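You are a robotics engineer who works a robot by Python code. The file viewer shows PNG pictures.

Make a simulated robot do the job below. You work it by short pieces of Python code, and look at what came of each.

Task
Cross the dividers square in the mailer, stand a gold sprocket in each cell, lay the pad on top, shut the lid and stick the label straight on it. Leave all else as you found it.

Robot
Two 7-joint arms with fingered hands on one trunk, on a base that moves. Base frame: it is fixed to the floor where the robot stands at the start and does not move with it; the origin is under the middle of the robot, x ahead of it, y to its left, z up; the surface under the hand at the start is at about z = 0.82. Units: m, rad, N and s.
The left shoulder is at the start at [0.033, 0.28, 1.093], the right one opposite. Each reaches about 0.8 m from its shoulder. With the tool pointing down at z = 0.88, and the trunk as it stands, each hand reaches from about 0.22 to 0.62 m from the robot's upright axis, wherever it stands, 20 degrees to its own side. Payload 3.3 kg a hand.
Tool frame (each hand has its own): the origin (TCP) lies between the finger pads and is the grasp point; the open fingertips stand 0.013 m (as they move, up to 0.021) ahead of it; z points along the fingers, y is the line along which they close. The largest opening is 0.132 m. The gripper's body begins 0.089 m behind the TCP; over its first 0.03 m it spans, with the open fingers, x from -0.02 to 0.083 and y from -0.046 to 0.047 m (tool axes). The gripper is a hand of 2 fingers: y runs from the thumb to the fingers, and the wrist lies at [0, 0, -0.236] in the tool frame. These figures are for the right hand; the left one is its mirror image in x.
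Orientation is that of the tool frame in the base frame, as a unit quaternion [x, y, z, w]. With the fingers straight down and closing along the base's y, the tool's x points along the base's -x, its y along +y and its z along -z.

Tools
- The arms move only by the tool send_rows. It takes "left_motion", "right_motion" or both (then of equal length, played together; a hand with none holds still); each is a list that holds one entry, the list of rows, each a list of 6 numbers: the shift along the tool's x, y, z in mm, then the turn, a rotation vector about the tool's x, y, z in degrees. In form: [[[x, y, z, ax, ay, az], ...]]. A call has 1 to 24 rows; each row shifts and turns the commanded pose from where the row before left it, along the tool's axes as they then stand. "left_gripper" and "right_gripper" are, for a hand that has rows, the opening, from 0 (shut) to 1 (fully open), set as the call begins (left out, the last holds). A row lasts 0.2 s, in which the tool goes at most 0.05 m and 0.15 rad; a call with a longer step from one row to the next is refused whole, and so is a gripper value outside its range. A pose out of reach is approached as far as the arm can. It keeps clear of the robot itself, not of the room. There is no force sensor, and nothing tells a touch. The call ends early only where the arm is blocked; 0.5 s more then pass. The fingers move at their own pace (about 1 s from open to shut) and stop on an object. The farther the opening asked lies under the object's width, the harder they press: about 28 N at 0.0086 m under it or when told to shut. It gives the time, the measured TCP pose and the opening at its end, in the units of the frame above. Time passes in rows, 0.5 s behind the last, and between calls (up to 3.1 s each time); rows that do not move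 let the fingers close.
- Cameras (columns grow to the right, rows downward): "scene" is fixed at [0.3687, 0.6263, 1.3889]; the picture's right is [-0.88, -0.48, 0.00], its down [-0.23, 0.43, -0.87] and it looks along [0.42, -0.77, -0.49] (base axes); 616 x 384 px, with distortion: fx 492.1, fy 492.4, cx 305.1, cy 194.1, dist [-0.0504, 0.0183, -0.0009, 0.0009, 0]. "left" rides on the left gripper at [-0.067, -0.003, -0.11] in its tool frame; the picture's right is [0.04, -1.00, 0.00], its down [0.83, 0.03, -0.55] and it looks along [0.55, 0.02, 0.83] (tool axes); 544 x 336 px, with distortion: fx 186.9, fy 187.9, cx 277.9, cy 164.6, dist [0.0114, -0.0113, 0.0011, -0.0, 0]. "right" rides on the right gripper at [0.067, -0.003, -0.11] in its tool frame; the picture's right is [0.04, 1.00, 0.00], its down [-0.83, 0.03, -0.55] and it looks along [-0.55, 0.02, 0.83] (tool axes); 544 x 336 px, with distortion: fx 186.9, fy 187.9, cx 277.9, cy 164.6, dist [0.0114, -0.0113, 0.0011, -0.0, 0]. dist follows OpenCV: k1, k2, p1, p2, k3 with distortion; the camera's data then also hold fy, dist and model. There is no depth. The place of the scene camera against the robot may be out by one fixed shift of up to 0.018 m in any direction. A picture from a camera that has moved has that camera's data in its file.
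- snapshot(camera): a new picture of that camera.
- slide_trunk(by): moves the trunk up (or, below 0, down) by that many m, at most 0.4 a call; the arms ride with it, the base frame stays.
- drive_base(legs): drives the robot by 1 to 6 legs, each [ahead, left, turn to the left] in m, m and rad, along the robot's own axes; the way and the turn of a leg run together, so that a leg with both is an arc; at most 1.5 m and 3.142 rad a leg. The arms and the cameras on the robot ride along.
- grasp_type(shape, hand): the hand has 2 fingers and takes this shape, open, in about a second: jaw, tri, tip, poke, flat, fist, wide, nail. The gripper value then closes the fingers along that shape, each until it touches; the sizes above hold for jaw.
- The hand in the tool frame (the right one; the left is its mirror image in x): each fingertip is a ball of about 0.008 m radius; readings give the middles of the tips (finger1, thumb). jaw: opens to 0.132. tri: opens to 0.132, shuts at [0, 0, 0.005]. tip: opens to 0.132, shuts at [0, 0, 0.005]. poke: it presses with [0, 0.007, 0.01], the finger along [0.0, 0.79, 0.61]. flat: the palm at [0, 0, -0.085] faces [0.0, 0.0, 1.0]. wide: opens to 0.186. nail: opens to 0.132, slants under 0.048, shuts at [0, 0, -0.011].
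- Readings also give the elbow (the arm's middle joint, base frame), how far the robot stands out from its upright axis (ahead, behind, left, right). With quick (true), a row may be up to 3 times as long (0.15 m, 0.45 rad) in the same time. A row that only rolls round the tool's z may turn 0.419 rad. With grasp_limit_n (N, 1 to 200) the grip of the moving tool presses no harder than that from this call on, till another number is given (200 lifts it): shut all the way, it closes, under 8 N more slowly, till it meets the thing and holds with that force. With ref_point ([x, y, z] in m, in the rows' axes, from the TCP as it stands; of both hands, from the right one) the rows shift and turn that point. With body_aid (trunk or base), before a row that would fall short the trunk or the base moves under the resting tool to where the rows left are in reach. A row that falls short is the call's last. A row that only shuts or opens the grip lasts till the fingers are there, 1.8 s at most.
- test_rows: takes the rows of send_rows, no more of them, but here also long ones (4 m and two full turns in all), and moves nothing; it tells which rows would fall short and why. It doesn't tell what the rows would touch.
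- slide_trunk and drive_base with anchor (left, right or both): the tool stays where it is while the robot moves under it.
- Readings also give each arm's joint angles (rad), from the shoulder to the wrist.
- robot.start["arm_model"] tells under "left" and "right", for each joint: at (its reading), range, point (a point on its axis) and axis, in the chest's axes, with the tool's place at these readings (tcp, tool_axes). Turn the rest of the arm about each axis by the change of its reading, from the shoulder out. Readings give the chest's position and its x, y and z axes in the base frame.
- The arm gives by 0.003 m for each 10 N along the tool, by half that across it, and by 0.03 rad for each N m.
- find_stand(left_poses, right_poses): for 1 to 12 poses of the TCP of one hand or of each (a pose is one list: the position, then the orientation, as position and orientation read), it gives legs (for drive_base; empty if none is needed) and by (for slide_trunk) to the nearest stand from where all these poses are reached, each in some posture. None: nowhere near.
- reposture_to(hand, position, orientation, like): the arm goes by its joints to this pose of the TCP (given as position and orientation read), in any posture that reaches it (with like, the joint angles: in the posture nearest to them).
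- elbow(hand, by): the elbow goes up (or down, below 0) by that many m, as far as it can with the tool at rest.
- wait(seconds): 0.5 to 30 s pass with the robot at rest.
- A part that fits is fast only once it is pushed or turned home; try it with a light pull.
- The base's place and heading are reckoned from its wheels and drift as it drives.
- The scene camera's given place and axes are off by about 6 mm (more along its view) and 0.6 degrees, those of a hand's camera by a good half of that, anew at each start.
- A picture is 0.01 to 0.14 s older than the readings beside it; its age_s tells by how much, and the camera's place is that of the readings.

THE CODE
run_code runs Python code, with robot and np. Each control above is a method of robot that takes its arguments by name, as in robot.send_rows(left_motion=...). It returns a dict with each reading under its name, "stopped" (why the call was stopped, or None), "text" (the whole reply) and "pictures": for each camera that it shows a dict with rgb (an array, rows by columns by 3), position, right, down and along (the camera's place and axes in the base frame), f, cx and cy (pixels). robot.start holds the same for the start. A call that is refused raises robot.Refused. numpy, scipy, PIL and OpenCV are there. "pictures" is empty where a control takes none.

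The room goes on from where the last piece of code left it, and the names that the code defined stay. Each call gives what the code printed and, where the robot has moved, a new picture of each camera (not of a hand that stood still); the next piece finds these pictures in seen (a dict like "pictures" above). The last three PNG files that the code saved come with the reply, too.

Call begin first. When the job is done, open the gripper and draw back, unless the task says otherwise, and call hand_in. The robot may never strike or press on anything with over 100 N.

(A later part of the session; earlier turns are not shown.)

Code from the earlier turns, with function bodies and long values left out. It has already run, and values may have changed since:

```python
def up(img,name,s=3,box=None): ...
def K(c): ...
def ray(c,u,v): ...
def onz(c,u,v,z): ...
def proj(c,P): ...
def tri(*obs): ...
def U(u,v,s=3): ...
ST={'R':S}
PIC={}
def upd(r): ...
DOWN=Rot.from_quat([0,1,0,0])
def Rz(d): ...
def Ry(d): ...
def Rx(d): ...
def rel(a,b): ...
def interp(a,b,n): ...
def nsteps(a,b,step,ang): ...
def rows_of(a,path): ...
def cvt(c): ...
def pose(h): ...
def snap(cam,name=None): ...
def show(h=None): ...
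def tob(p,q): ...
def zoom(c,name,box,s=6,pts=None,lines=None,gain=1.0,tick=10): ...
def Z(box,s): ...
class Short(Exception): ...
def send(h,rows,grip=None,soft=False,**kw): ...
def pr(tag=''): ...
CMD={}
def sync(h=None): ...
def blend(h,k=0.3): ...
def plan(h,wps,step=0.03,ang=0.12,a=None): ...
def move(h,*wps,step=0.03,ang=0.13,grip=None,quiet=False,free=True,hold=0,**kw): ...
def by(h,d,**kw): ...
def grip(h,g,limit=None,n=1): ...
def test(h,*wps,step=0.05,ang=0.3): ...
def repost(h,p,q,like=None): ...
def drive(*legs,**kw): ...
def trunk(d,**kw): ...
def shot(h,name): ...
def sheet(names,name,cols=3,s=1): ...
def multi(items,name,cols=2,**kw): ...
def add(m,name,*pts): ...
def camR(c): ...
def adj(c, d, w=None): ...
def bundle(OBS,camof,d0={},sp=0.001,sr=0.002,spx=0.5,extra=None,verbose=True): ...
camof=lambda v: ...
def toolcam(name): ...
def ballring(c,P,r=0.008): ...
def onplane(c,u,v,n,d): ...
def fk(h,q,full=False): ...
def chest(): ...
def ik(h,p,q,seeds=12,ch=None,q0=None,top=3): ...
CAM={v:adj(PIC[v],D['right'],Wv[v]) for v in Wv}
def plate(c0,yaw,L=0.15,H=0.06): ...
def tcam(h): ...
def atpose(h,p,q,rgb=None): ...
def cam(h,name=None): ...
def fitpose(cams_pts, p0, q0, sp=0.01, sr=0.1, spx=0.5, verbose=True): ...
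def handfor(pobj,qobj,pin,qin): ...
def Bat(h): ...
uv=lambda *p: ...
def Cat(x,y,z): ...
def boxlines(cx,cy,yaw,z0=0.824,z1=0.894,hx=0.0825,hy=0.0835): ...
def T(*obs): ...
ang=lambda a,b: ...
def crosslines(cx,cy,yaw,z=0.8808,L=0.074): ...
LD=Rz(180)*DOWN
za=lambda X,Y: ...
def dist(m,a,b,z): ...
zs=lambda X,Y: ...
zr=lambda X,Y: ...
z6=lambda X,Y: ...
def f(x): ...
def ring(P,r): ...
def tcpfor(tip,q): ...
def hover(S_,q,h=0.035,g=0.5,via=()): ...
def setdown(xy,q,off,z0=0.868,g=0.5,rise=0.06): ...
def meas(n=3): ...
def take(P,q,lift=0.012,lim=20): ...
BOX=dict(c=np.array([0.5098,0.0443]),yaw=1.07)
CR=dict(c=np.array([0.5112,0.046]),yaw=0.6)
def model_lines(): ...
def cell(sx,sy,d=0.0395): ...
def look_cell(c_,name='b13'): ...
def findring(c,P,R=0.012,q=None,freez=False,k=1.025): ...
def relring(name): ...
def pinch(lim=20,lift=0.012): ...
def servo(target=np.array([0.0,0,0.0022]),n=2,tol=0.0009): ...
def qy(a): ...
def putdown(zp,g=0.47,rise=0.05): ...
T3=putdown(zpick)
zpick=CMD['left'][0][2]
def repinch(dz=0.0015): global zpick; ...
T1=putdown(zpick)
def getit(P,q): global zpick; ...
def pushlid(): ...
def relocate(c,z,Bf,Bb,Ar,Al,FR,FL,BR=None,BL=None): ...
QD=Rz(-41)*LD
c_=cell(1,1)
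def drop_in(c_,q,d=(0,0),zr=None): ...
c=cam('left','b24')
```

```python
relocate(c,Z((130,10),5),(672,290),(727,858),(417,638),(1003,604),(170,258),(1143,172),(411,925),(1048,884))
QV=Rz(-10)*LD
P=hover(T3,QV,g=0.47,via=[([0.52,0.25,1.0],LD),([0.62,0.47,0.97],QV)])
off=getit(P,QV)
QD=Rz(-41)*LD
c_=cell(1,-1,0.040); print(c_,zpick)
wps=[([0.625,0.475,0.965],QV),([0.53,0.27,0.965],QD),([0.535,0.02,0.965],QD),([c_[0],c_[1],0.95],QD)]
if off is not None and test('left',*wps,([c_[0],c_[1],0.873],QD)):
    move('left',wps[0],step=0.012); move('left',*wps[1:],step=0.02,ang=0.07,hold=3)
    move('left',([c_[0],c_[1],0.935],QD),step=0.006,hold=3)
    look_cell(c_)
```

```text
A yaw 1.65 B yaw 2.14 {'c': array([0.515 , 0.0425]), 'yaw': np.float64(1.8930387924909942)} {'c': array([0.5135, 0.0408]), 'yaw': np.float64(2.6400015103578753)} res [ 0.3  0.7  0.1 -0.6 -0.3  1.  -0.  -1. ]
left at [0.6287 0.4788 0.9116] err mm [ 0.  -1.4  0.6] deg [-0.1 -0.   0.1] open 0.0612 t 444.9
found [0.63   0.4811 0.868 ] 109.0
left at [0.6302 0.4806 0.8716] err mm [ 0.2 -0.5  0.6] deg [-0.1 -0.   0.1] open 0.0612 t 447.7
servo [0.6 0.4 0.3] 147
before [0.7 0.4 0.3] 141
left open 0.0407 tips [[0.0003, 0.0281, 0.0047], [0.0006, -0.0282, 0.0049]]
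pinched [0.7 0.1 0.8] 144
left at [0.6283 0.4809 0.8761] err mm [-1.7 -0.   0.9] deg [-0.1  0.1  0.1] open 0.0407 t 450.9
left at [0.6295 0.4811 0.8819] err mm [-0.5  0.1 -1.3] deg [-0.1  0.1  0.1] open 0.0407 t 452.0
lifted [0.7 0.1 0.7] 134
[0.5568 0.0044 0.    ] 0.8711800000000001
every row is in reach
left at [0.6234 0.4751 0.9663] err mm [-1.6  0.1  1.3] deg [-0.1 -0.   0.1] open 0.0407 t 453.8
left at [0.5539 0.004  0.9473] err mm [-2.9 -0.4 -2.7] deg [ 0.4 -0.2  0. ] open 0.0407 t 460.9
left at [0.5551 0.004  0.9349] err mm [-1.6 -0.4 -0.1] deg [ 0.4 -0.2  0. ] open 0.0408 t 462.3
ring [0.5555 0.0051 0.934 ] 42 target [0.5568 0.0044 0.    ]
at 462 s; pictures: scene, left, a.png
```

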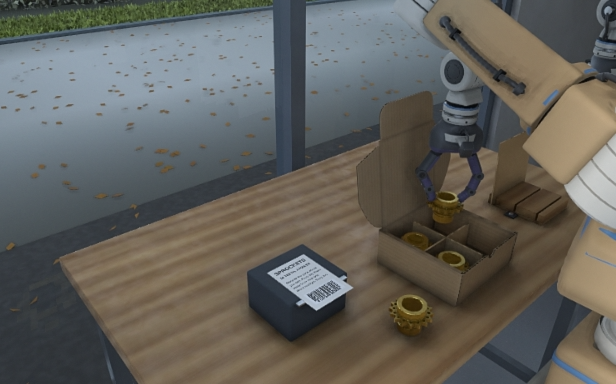

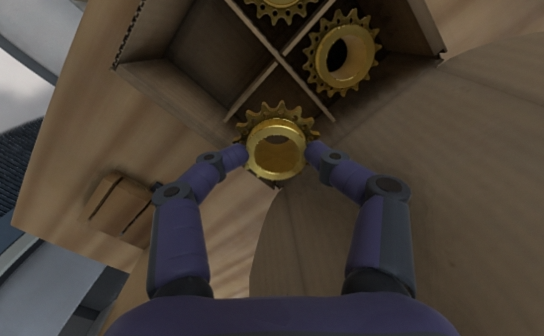

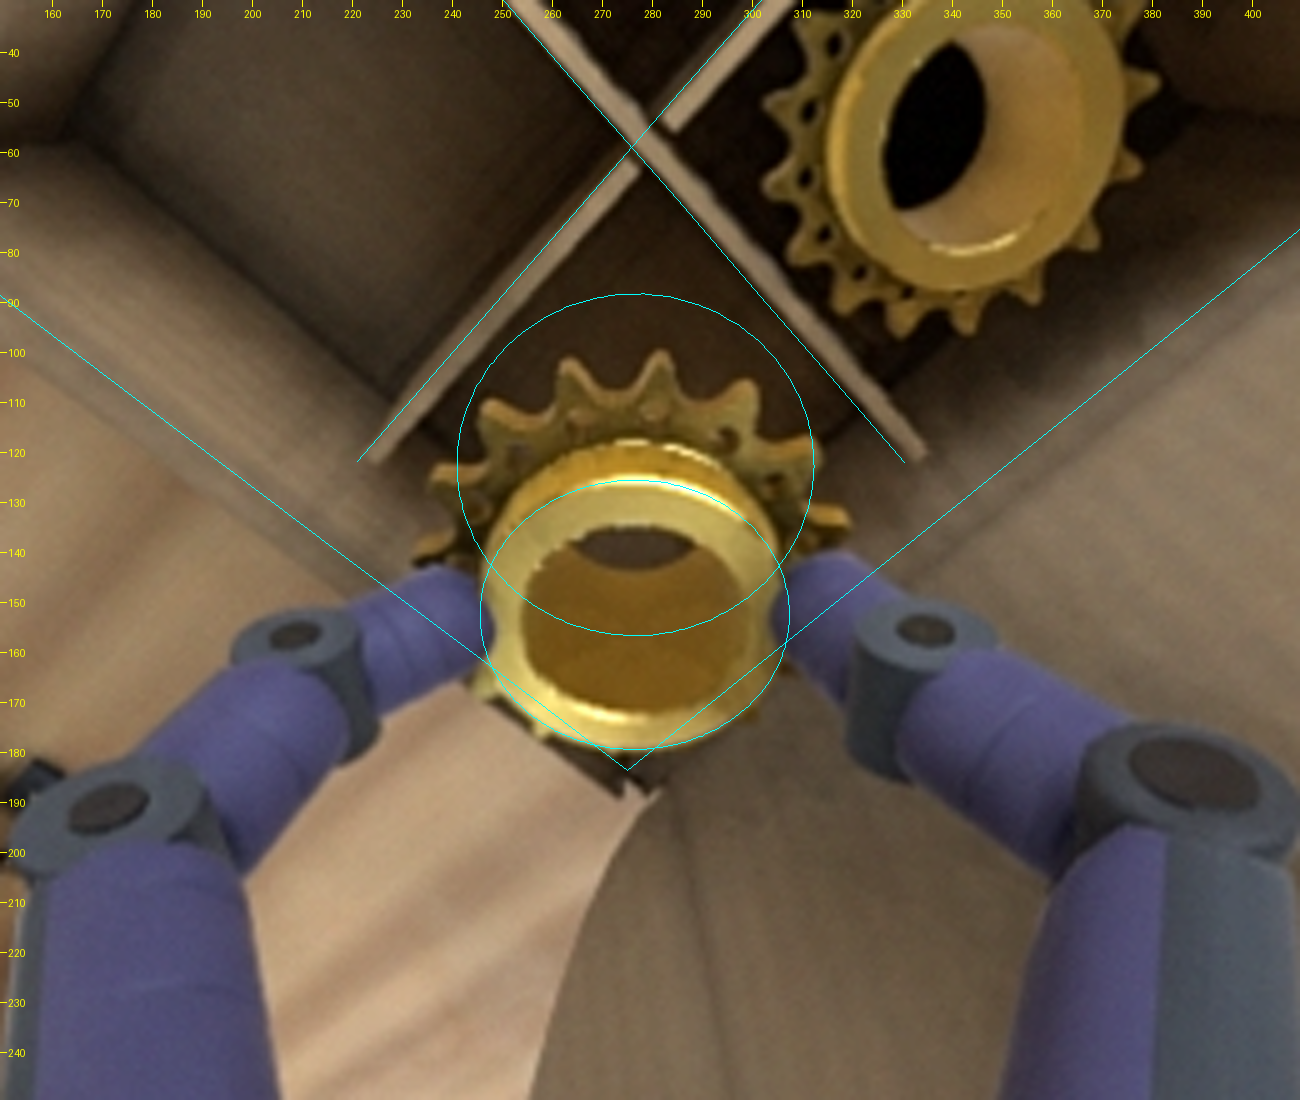

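```python
BR=drop_in(c_,QD,(0.002,0.0008))
```

```text
left at [0.5582 0.0052 0.9042] err mm [-0.   0.1  0.2] deg [-0.4 -0.2  0. ] open 0.0408 t 464.0
left at [0.5569 0.0035 0.8814] err mm [-1.4 -1.6 -0.3] deg [-0.4 -0.1  0. ] open 0.0408 t 465.5
left at [0.5568 0.0044 0.8738] err mm [-1.4 -0.7  0.1] deg [-0.5 -0.   0. ] open 0.0408 t 466.6
left open 0.0493 tips [[0.0003, 0.0313, 0.0055], [-0.0004, -0.0328, 0.0043]]
left at [0.5568 0.004  0.8886] err mm [-1.5 -1.1 -0.1] deg [-0.1  0.1  0. ] open 0.0495 t 468.9
left at [0.5567 0.007  0.9366] err mm [-1.6  1.9 -2.1] deg [-0.1  0.1  0. ] open 0.0495 t 470.4
stands [0.5583 0.0043 0.871 ] 28 target [0.5568 0.0044 0.    ]
at 470 s; pictures: scene, left, b.png, a.png
```

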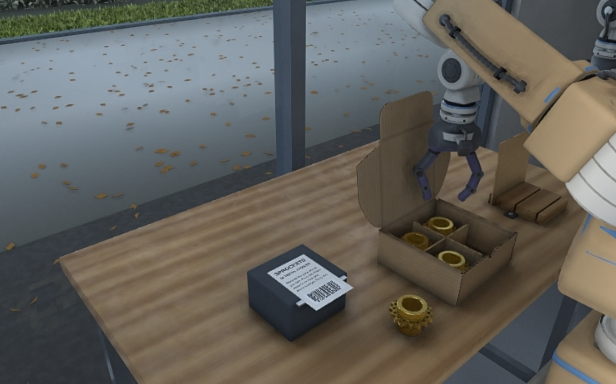

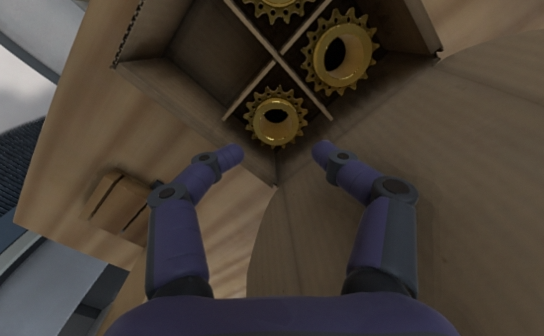

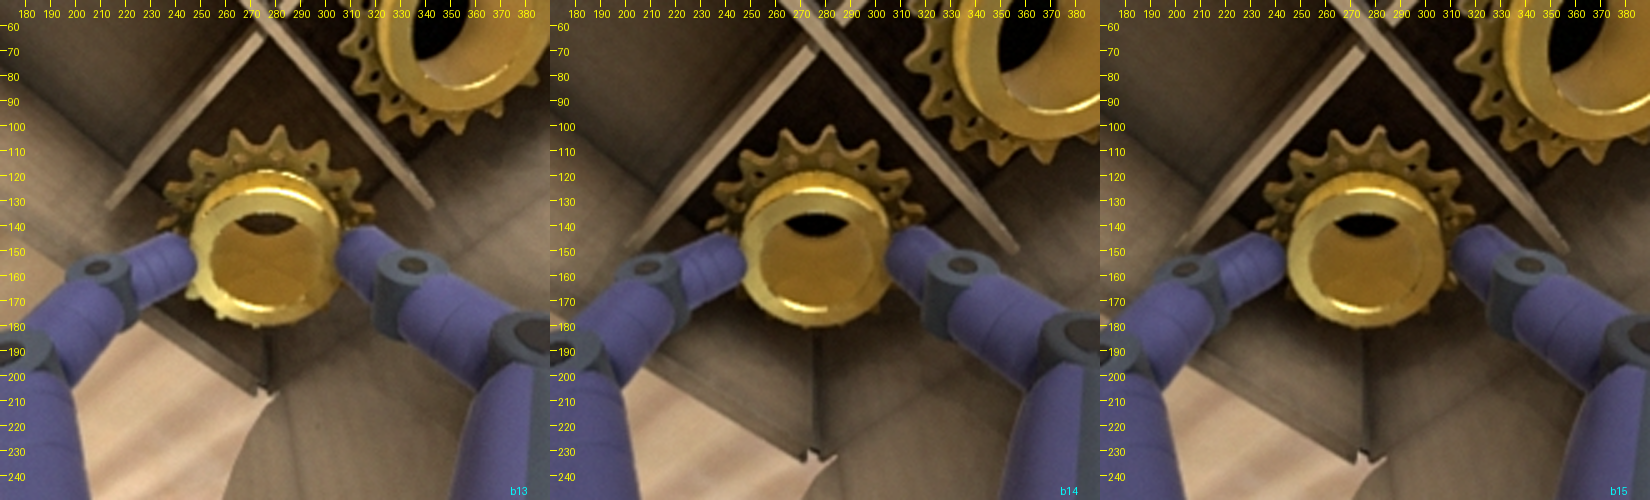

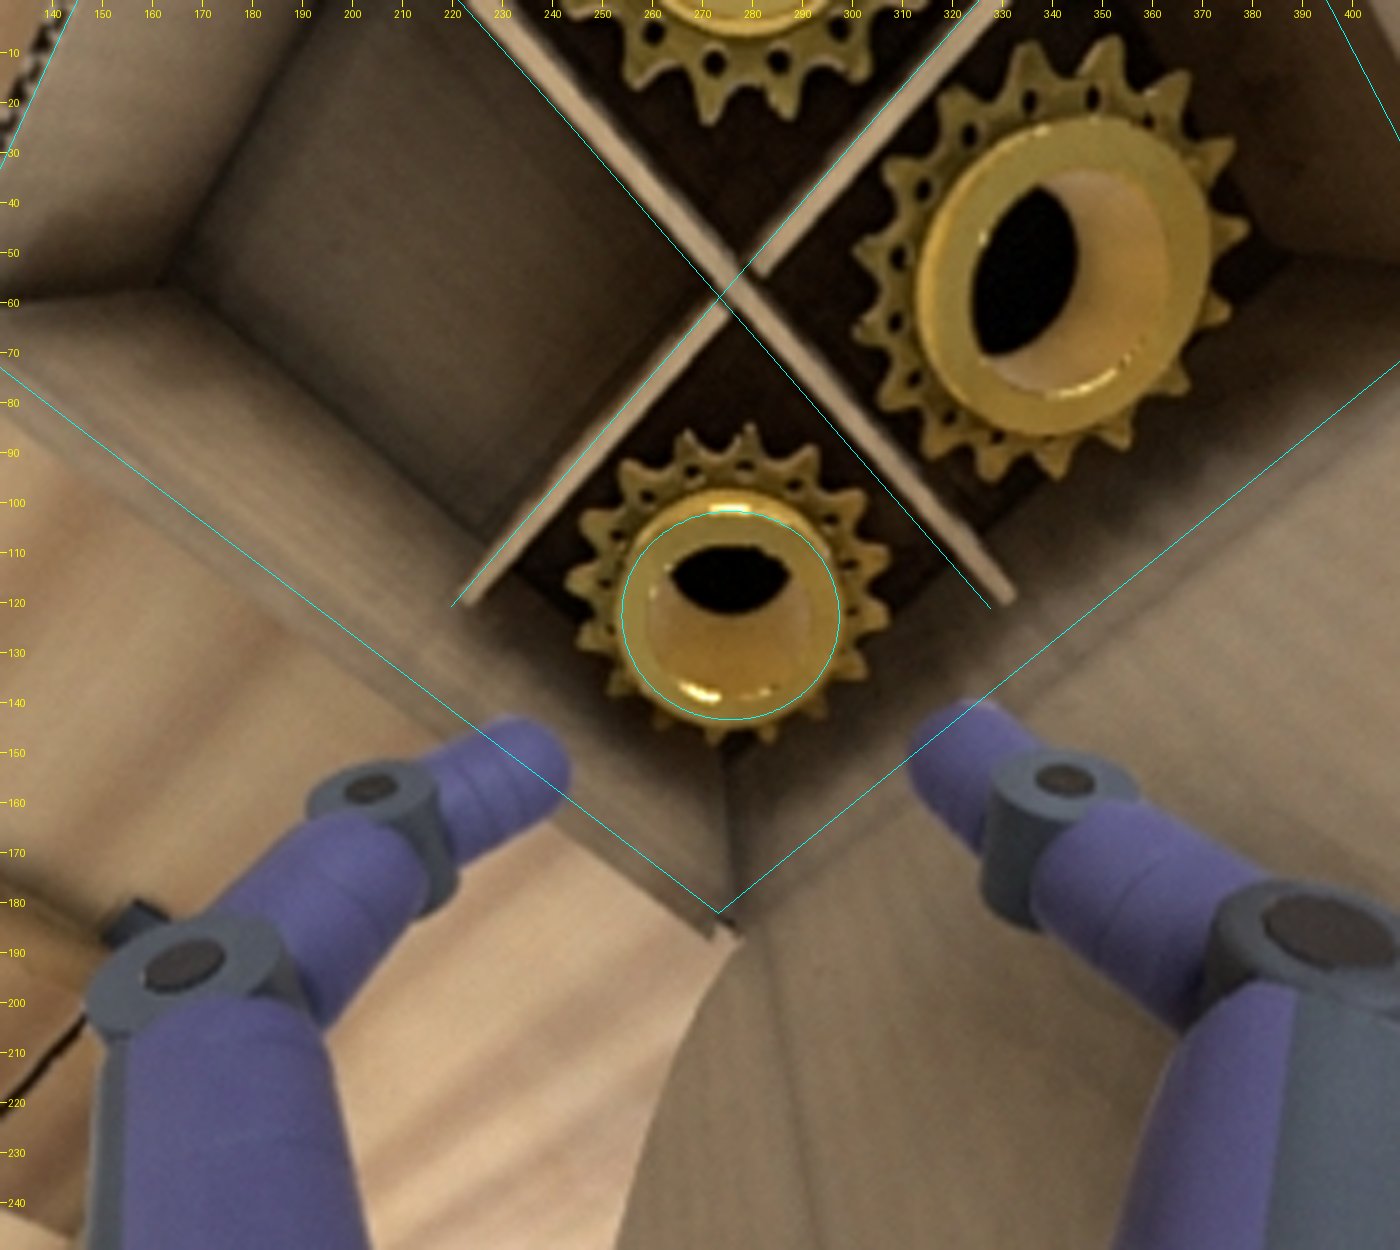

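```python
CR['c']=CR['c']+[0.0008,0.0018]; BOX['c']=BOX['c']+[0.0008,0.0018]
QV=Rz(-41)*LD
P=hover(T1,QV,g=0.47,via=[([0.53,0.02,0.97],QD),([0.455,0.215,0.97],QV)])
off=getit(P,QV)
c_=cell(-1,-1,0.0395); print(c_,zpick)
wps=[([0.447,0.22,0.955],QV),([c_[0],c_[1],0.955],QD)]
if off is not None and test('left',*wps,([c_[0],c_[1],0.873],QD)):
    move('left',wps[0],step=0.012); move('left',*wps[1:],step=0.02,ang=0.07,hold=3)
    move('left',([c_[0],c_[1],0.935],QD),step=0.006,hold=3)
    look_cell(c_)
```

```text
left at [0.4452 0.2254 0.9098] err mm [ 1.3 -0.6 -1.2] deg [-0. -0.  0.] open 0.0614 t 473.9
found [0.4441 0.2256 0.868 ] 69.9
left at [0.445  0.2248 0.8725] err mm [ 1.  -0.8  1.5] deg [-0.  0.  0.] open 0.0614 t 476.5
servo [-0.1  1.3  0.5] 96
servo [-0.5  0.7  0.5] 90
before [-0.5  0.7  0.5] 91
left open 0.0405 tips [[0.0004, 0.0278, 0.0044], [-0.0003, -0.027, 0.0044]]
pinched [-0.6  0.8  1.2] 81
left at [0.4439 0.2258 0.8751] err mm [-0.4 -0.8 -0.3] deg [-0.  0.  0.] open 0.0405 t 479.7
left at [0.4436 0.2262 0.8825] err mm [-0.7 -0.4 -0.9] deg [-0.1 -0.1  0. ] open 0.0405 t 480.5
lifted [-0.7  0.9  1.3] 79
[0.4781 0.003  0.    ] 0.8714295368750263
every row is in reach
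left at [0.4467 0.2205 0.9568] err mm [-0.3  0.5  1.8] deg [-0.1 -0.1  0. ] open 0.0405 t 482.3
left at [0.4754 0.0034 0.9547] err mm [-2.7  0.4 -0.3] deg [-0. -0.  0.] open 0.0405 t 485.9
left at [0.4774 0.0047 0.9345] err mm [-0.8  1.7 -0.5] deg [-0.  0.  0.] open 0.0405 t 487.3
ring [0.476  0.0055 0.9339] 80 target [0.4781 0.003  0.    ]
at 487 s; pictures: scene, left, a.png
```

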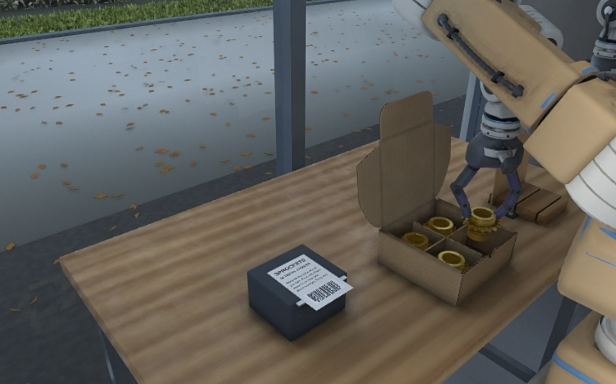

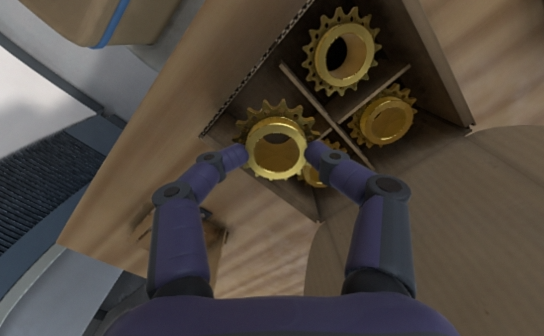

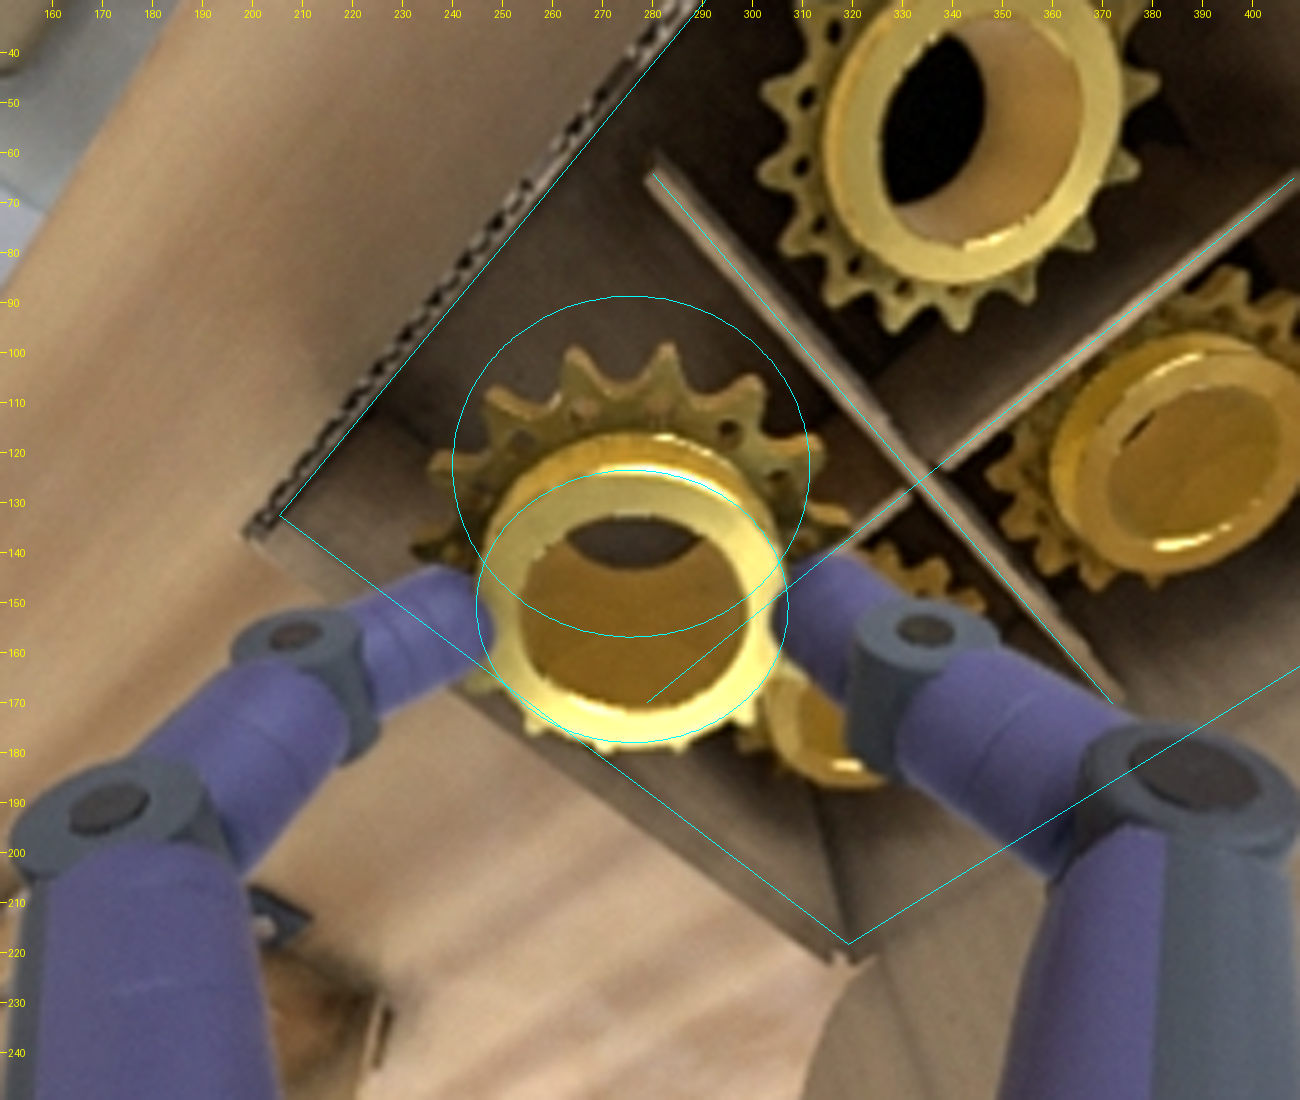

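```python
FR_=drop_in(c_,QD,(0.0003,-0.0012))
move('left',([0.485,0.05,0.99],LD),grip=0.9,hold=6)
c=cam('left','b24')
zoom(c,'a.png',(130,10,430,240),5,lines=model_lines(),gain=1.8);
```

```text
left at [0.4794 0.001  0.902 ] err mm [ 1.2 -1.3 -2. ] deg [0. 0. 0.] open 0.0405 t 489.0
left at [0.479  0.0006 0.8819] err mm [ 0.8 -1.8 -0. ] deg [-0. -0.  0.] open 0.0405 t 490.6
left at [0.4798 0.0027 0.8738] err mm [ 1.6  0.3 -0.1] deg [-0.1 -0.1  0. ] open 0.0405 t 491.7
left open 0.0486 tips [[-0.0002, 0.0323, 0.0049], [-0.0004, -0.0306, 0.0043]]
left at [0.4775 0.002  0.8892] err mm [-0.7 -0.4  0.3] deg [-0.1 -0.1  0. ] open 0.0497 t 494.0
left at [0.4782 0.0024 0.9386] err mm [ 0.   0.  -0.3] deg [ 0. -0.  0.] open 0.0497 t 495.5
stands [0.4793 0.0027 0.871 ] 53 target [0.4781 0.003  0.    ]
left at [0.4844 0.0493 0.9906] err mm [-0.6 -0.7  0.6] deg [-0.1 -0.2 -0.6] open 0.1178 t 498.0
at 498 s; pictures: scene, left, b.png, a.png
```

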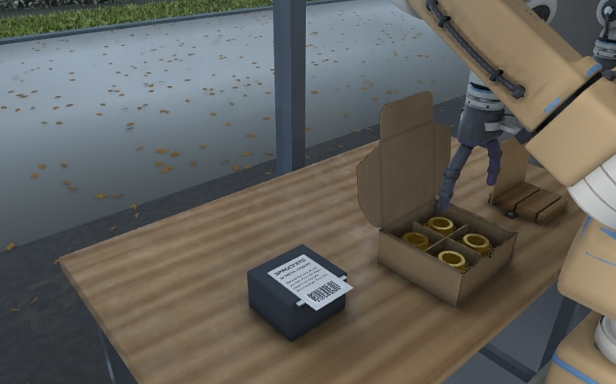

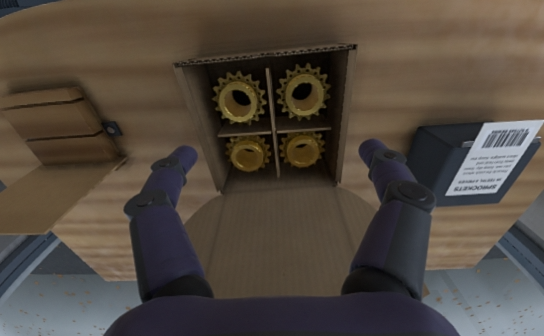

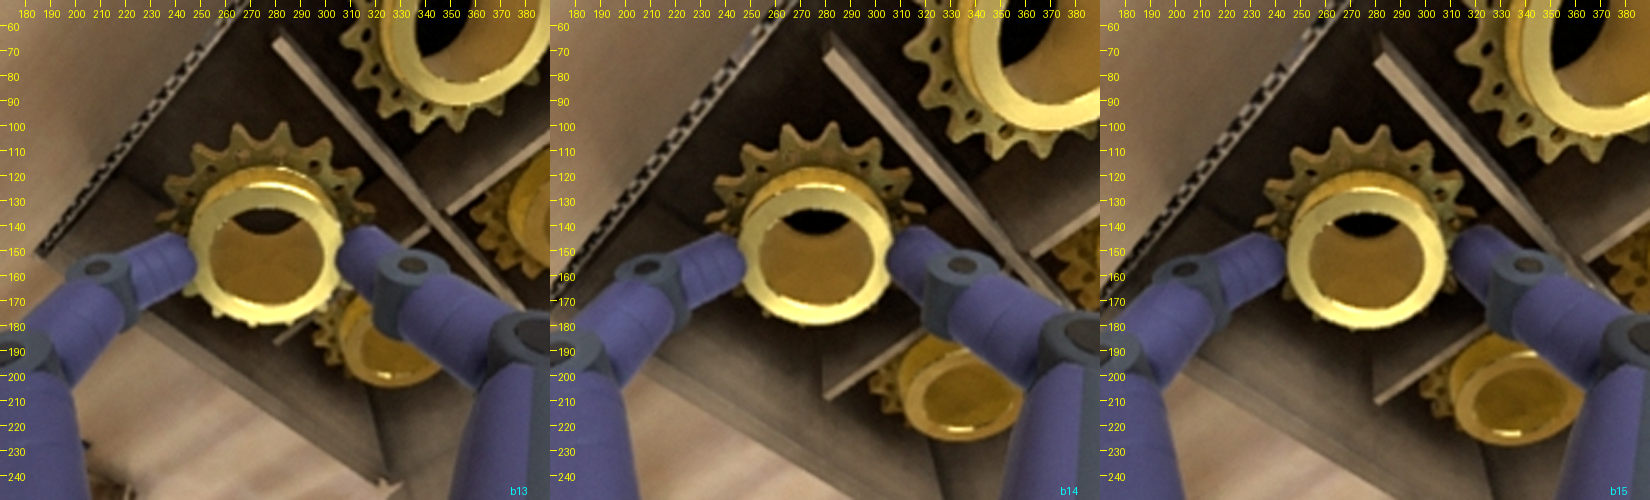

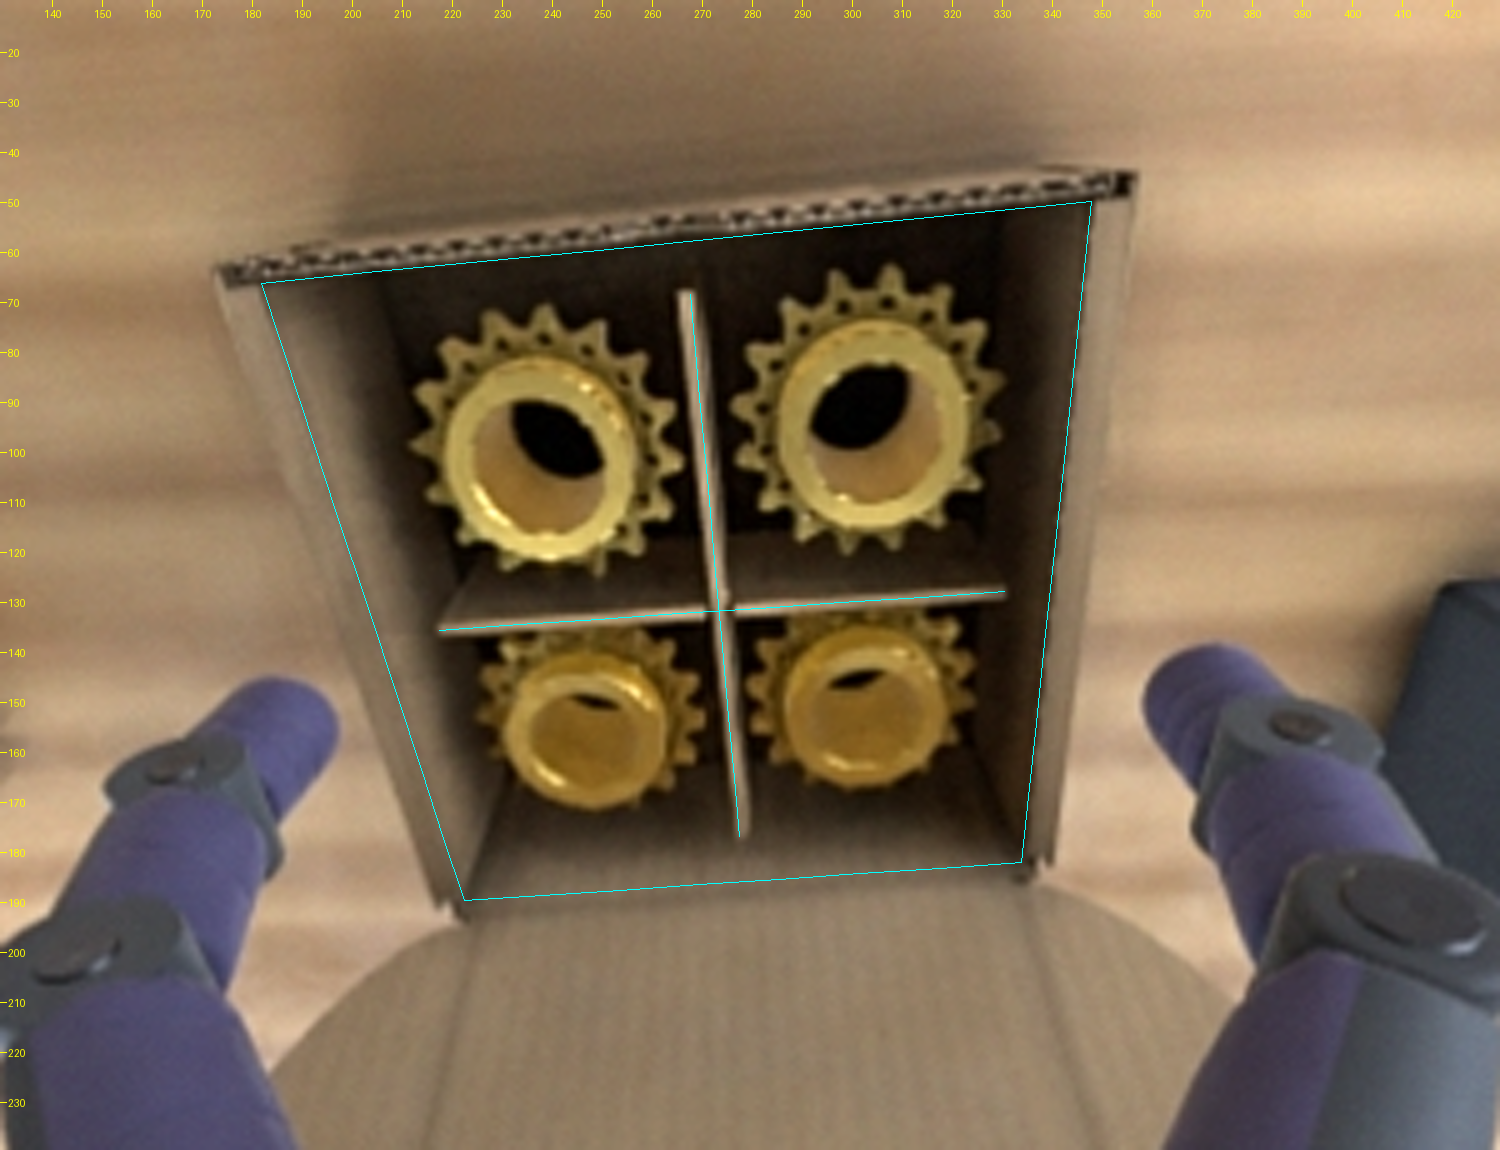

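```python
move('left',([0.56,0.16,1.03],Rz(-40)*LD) if False else ([0.52,0.20,1.03],Rz(-40)*LD),([0.58,0.26,1.03],Rz(-60)*LD))
move('right',([0.52,-0.38,1.05],Rz(45)*DOWN))
drive([-0.08,0.08,0])
trunk(0.04)
PADT=np.array([0.578,-0.284,0.973])
QPk=Rz(1)*Rx(45)*Rz(90)*DOWN
def Qplace(phi,yaw=2.6): return Rz(yaw)*Ry(-(90-phi))*Rx(45)*Rz(90)*DOWN
print(ik('right',PADT,QPk,seeds=4)); print(ik('right',[0.45,0.04,0.93],Qplace(22),seeds=6))
test('right',([0.55,-0.32,1.05],Rz(90)*DOWN),([0.578,-0.31,1.0],QPk),(PADT,QPk),(PADT+[0,0,0.04],QPk),([0.50,-0.25,1.02],Qplace(60)),([0.45,-0.15,1.0],Qplace(22)),([0.45,0.04,0.99],Qplace(22)),([0.45,0.04,0.93],Qplace(22)),([0.41,0.04,0.93],Qplace(22)))
```

```text
left at [0.5806 0.2575 1.0302] err mm [ 0.6 -2.5  0.2] deg [ 0.1  0.3 -0.1] open 0.1178 t 500.9
right at [ 0.5225 -0.3816  1.0483] err mm [ 2.5 -1.6 -1.7] deg [0.1 0.5 0. ] open 0.1309 t 502.7
left p [0.5077 0.3357 1.0301] z [-0.006  0.002 -1.   ] y [-0.87  -0.493  0.004] open 0.1178 q [ 2.38  0.57 -2.22  1.81 -1.26  0.58  0.07] elb [0.34 0.46 1.36]
right p [ 0.4462 -0.3039  1.0476] z [-0.004 -0.001 -1.   ] y [-0.704  0.71   0.003] open 0.1309 q [ 2.58  0.8  -2.28  2.03 -1.36  0.6   0.27] elb [ 0.27 -0.43  1.36]
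 chest [0.1226 0.0458 1.1931] base [0.1213, 0.0003, -0.383] trunk [-0.474, 0.287]
left p [0.5084 0.3359 1.0695] z [-0.006  0.002 -1.   ] y [-0.87  -0.493  0.004] open 0.1178 q [ 2.24  0.62 -1.99  1.76 -1.47  0.5   0.01] elb [0.35 0.47 1.38]
right p [ 0.4472 -0.3044  1.0876] z [-0.006  0.001 -1.   ] y [-0.704  0.71   0.005] open 0.1309 q [ 2.48  0.84 -2.14  2.01 -1.46  0.57  0.25] elb [ 0.28 -0.43  1.39]
 chest [0.1221 0.0456 1.2318] base [0.1213, 0.0001, -0.383] trunk [-0.514, 0.247]
[(0.42, array([ 1.74,  0.75, -2.15,  0.93, -0.96,  1.13, -1.18]), array([ 0.36, -0.42,  1.25])), (0.0, array([ 1.45,  0.64, -2.57,  0.38,  1.47,  1.44,  0.83]), array([ 0.37, -0.4 ,  1.17]))]
[(0.34, array([ 0.76,  0.63, -1.92,  2.17,  0.75, -0.53, -2.33]), array([ 0.3 , -0.39,  1.04])), (0.33, array([ 0.43,  0.66, -1.46,  2.18,  0.43, -0.5 , -2.42]), array([ 0.24, -0.39,  1.01])), (0.33, array([-0.23,  0.22, -0.45,  2.18, -0.45, -0.5 , -2.66]), array([ 0.09, -0.29,  0.95]))]
every row is in reach
at 506 s; pictures: scene, right, left
```

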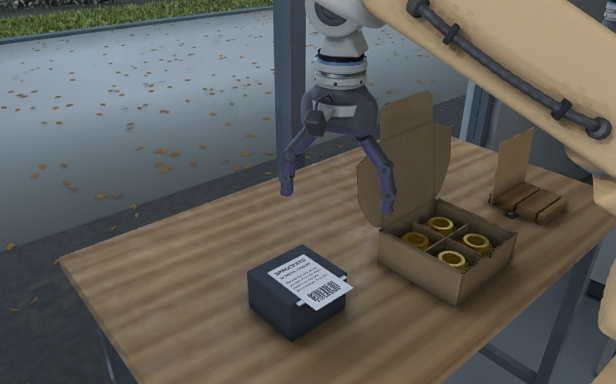

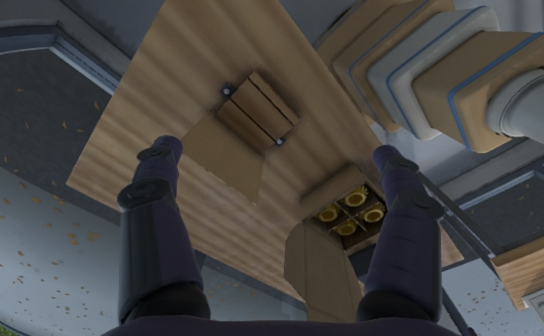

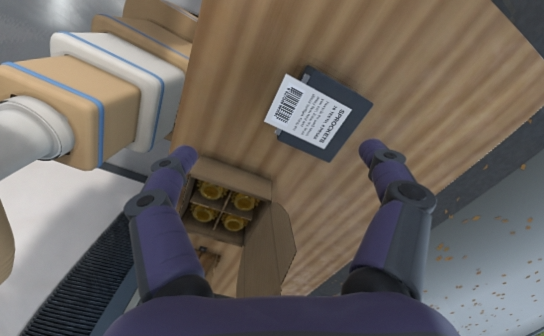

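```python
move('right',([0.55,-0.32,1.06],Rz(90)*DOWN),([0.5785,-0.305,1.01],QPk),grip=0.16,hold=3,grasp_limit_n=200)
c=cam('right','a30')
def padlines(top=PADT,yaw=91,L=0.1486,H=0.148): 
    l=plate(top,yaw,L,H); return [l+[l[0]]]
zoom(c,'a.png',(170,0,390,230),6,lines=padlines(),gain='auto'); show('right')
```

```text
right at [ 0.5774 -0.3031  1.012 ] err mm [-1.1  1.9  2. ] deg [-0.1 -0.1 -0.1] open 0.0209 t 509.9
right p [ 0.5774 -0.3031  1.012 ] z [-0.009  0.706 -0.708] y [-1.    -0.015 -0.002] open 0.0209 q [ 1.89  0.77 -2.29  0.94 -0.95  1.23 -1.17] elb [ 0.36 -0.42  1.28]
 chest [0.1225 0.0452 1.2322] base [0.1213, 0.0001, -0.383] trunk [-0.514, 0.247]
at 510 s; pictures: scene, right, a.png
```

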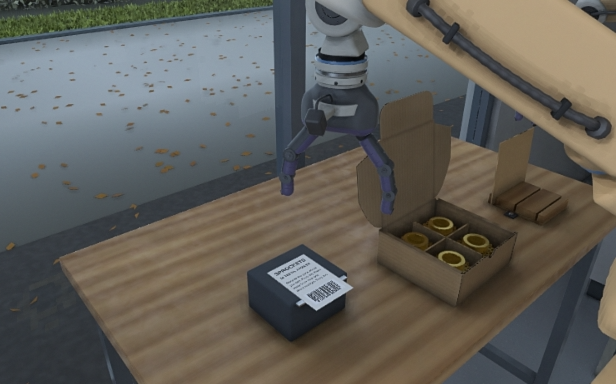

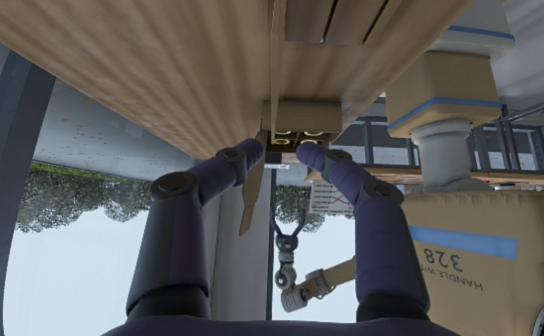

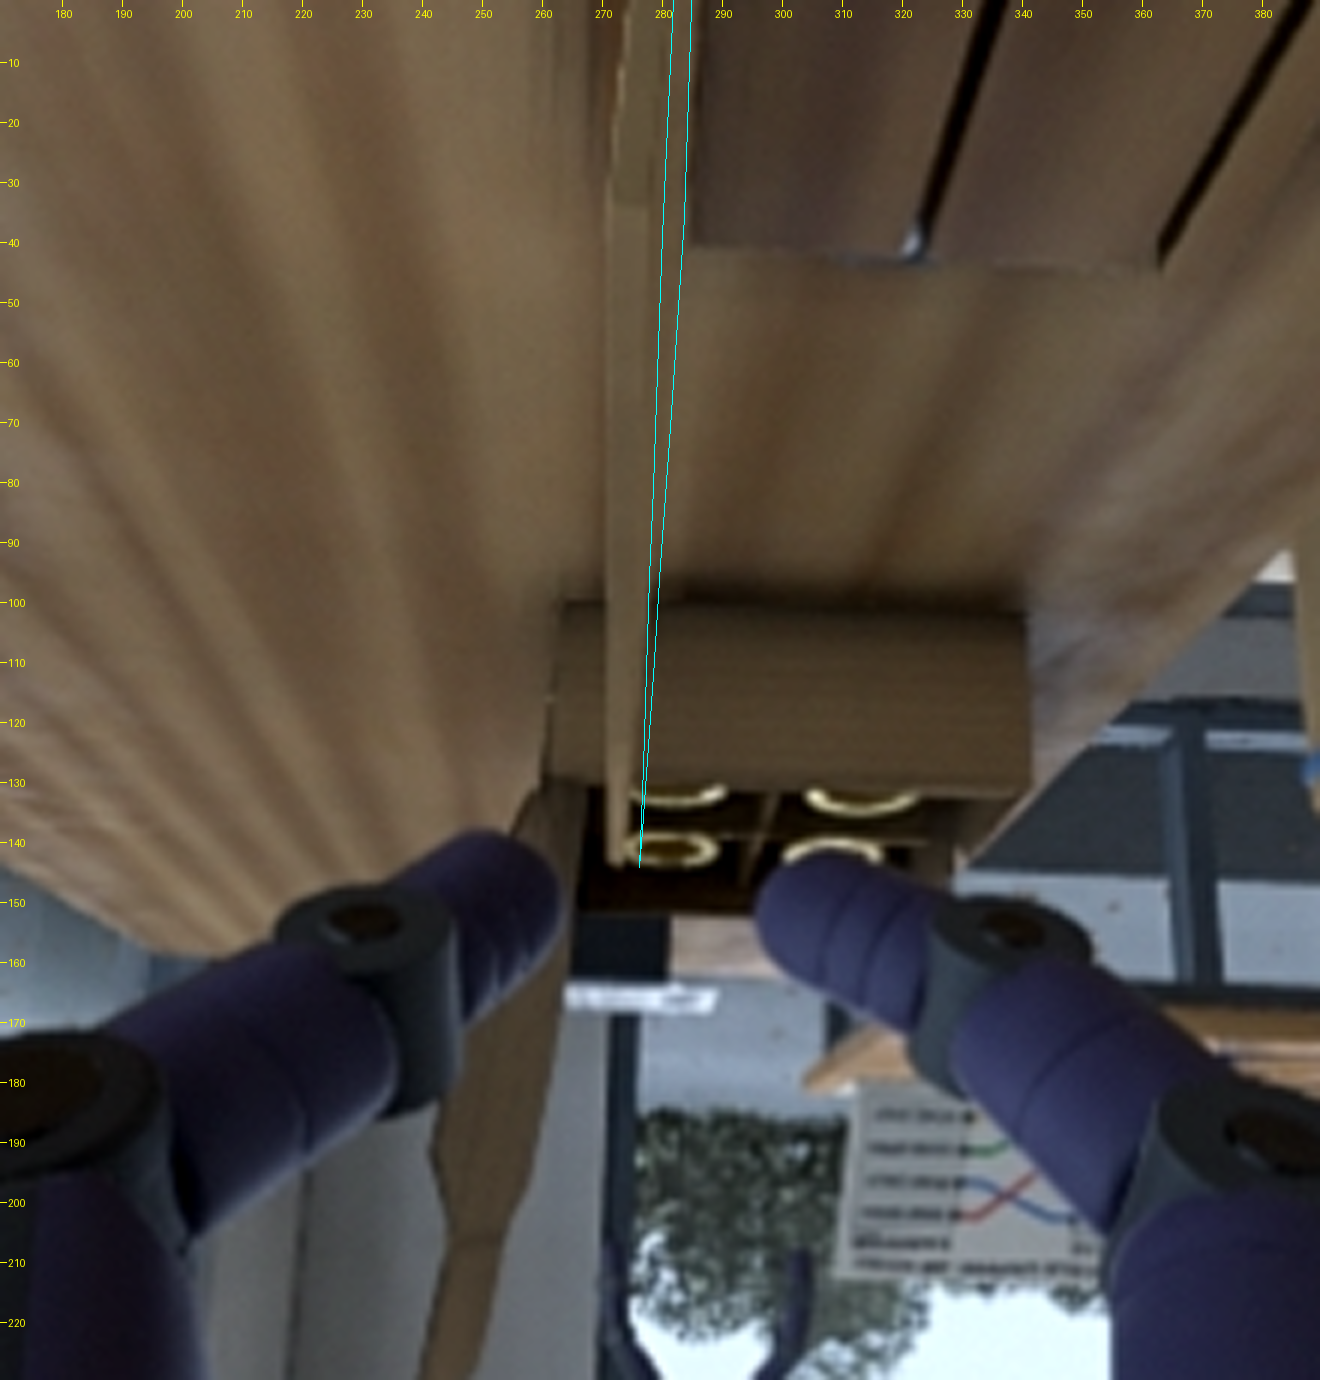

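```python
a,b=onz(c,274.2,34,0.973),onz(c,272.2,143.7,0.973); print(a,b,ang(a,b))
PADT=np.array([(a[0]+b[0])/2,a[1]+0.0743,0.973]); print(PADT)
tip=PADT+[0.0015,0,-0.006]
move('right',(tcpfor(tip,QPk)+[0,-0.008,0.014],QPk),step=0.008,hold=1)
move('right',(tcpfor(tip,QPk),QPk),step=0.005,hold=3)
c=cam('right','a30')
zoom(c,'a.png',(200,20,360,230),6,lines=padlines(PADT),gain='auto');
```

```text
[ 0.5833 -0.3588  0.973 ] [ 0.5815 -0.2106  0.973 ] 90.70487882956509
[ 0.5824 -0.2845  0.973 ]
right at [ 0.5835 -0.2959  0.9833] err mm [-0.5 -0.2 -0.9] deg [-0.  -0.1 -0. ] open 0.0209 t 511.0
right at [ 0.5823 -0.2856  0.9713] err mm [-1.7  2.1  1.1] deg [-0.  -0.1 -0. ] open 0.0209 t 512.5
at 513 s; pictures: scene, right, a.png
```

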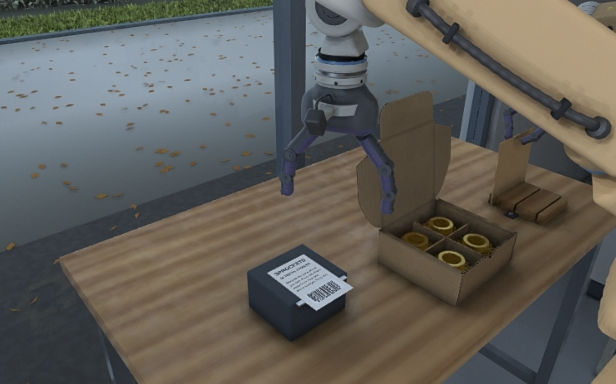

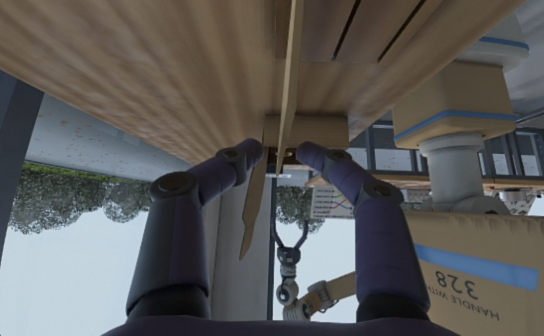

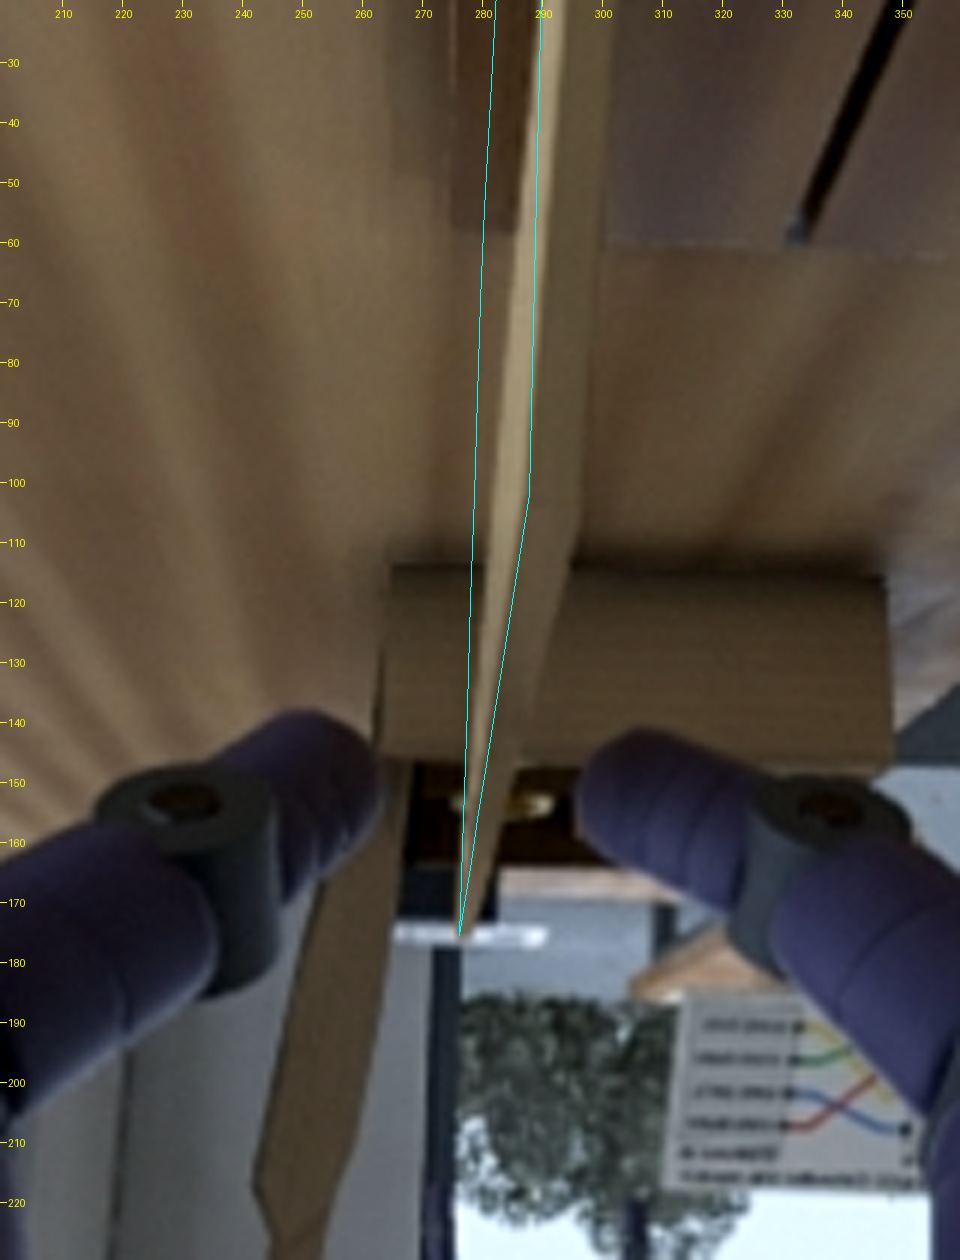

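```python
grip('right',0.0,n=3)
by('right',[0.001,0,0.035],step=0.007); cam('right','a30')
by('right',[-0.01,0,0.02],step=0.012)
move('right',([0.50,-0.26,1.03],Qplace(60)),([0.45,-0.18,1.0],Qplace(20)),step=0.02,ang=0.08); show('right')
move('right',([0.435,0.04,0.99],Qplace(20)),step=0.02,hold=3); show('right')
cam('right','a31')
move('left',([0.50,0.24,1.04],Rz(-90)*LD),grip=1,hold=3)
cam('left','b30'); cam('scene','s9')
multi([('a31',(120,0,440,240),2.5),('b30',(120,96,440,336),2.5),('s9',(330,80,616,320),2.5),('a30',(120,0,440,240),2.5)],'a.png',gain=1.6,tick=20);
```

```text
right open 0.0 tips [[-0.0001, 0.0075, 0.0041], [-0.0002, -0.0058, 0.0045]]
right at [ 0.5841 -0.2862  1.0043] err mm [-0.3  0.9 -1.2] deg [-0. -0. -0.] open 0.0 t 515.7
right at [ 0.5729 -0.2865  1.0246] err mm [-1.4  0.4 -0.6] deg [-0.1 -0.1 -0.1] open 0.0 t 516.4
right at [ 0.4468 -0.1807  1.0015] err mm [-3.2 -0.7  1.5] deg [-0.2  0.   0.4] open 0.0 t 520.1
right p [ 0.4468 -0.1807  1.0015] z [ 0.626  0.74  -0.245] y [-0.342 -0.022 -0.939] open 0.0 q [ 1.42  1.55 -2.32  2.37  0.36  0.1  -1.99] elb [ 0.16 -0.52  1.21]
 chest [0.1194 0.0462 1.2322] base [0.1213, 0.0001, -0.383] trunk [-0.514, 0.247]
right at [0.4364 0.04   0.9904] err mm [1.4 0.  0.4] deg [0.2 0.2 0.1] open 0.0 t 523.8
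right p [0.4364 0.04   0.9904] z [ 0.63   0.738 -0.241] y [-0.345 -0.012 -0.939] open 0.0 q [ 0.82  0.62 -1.96  2.4   0.91 -0.68 -2.54] elb [ 0.31 -0.38  1.05]
 chest [0.1213 0.047  1.2316] base [0.1213, 0.0001, -0.383] trunk [-0.514, 0.247]
left at [0.498  0.2424 1.0429] err mm [-2.   2.4  2.9] deg [ 0.  -0.2  0.2] open 0.1314 t 525.4
at 525 s; pictures: scene, right, left, a.png
```

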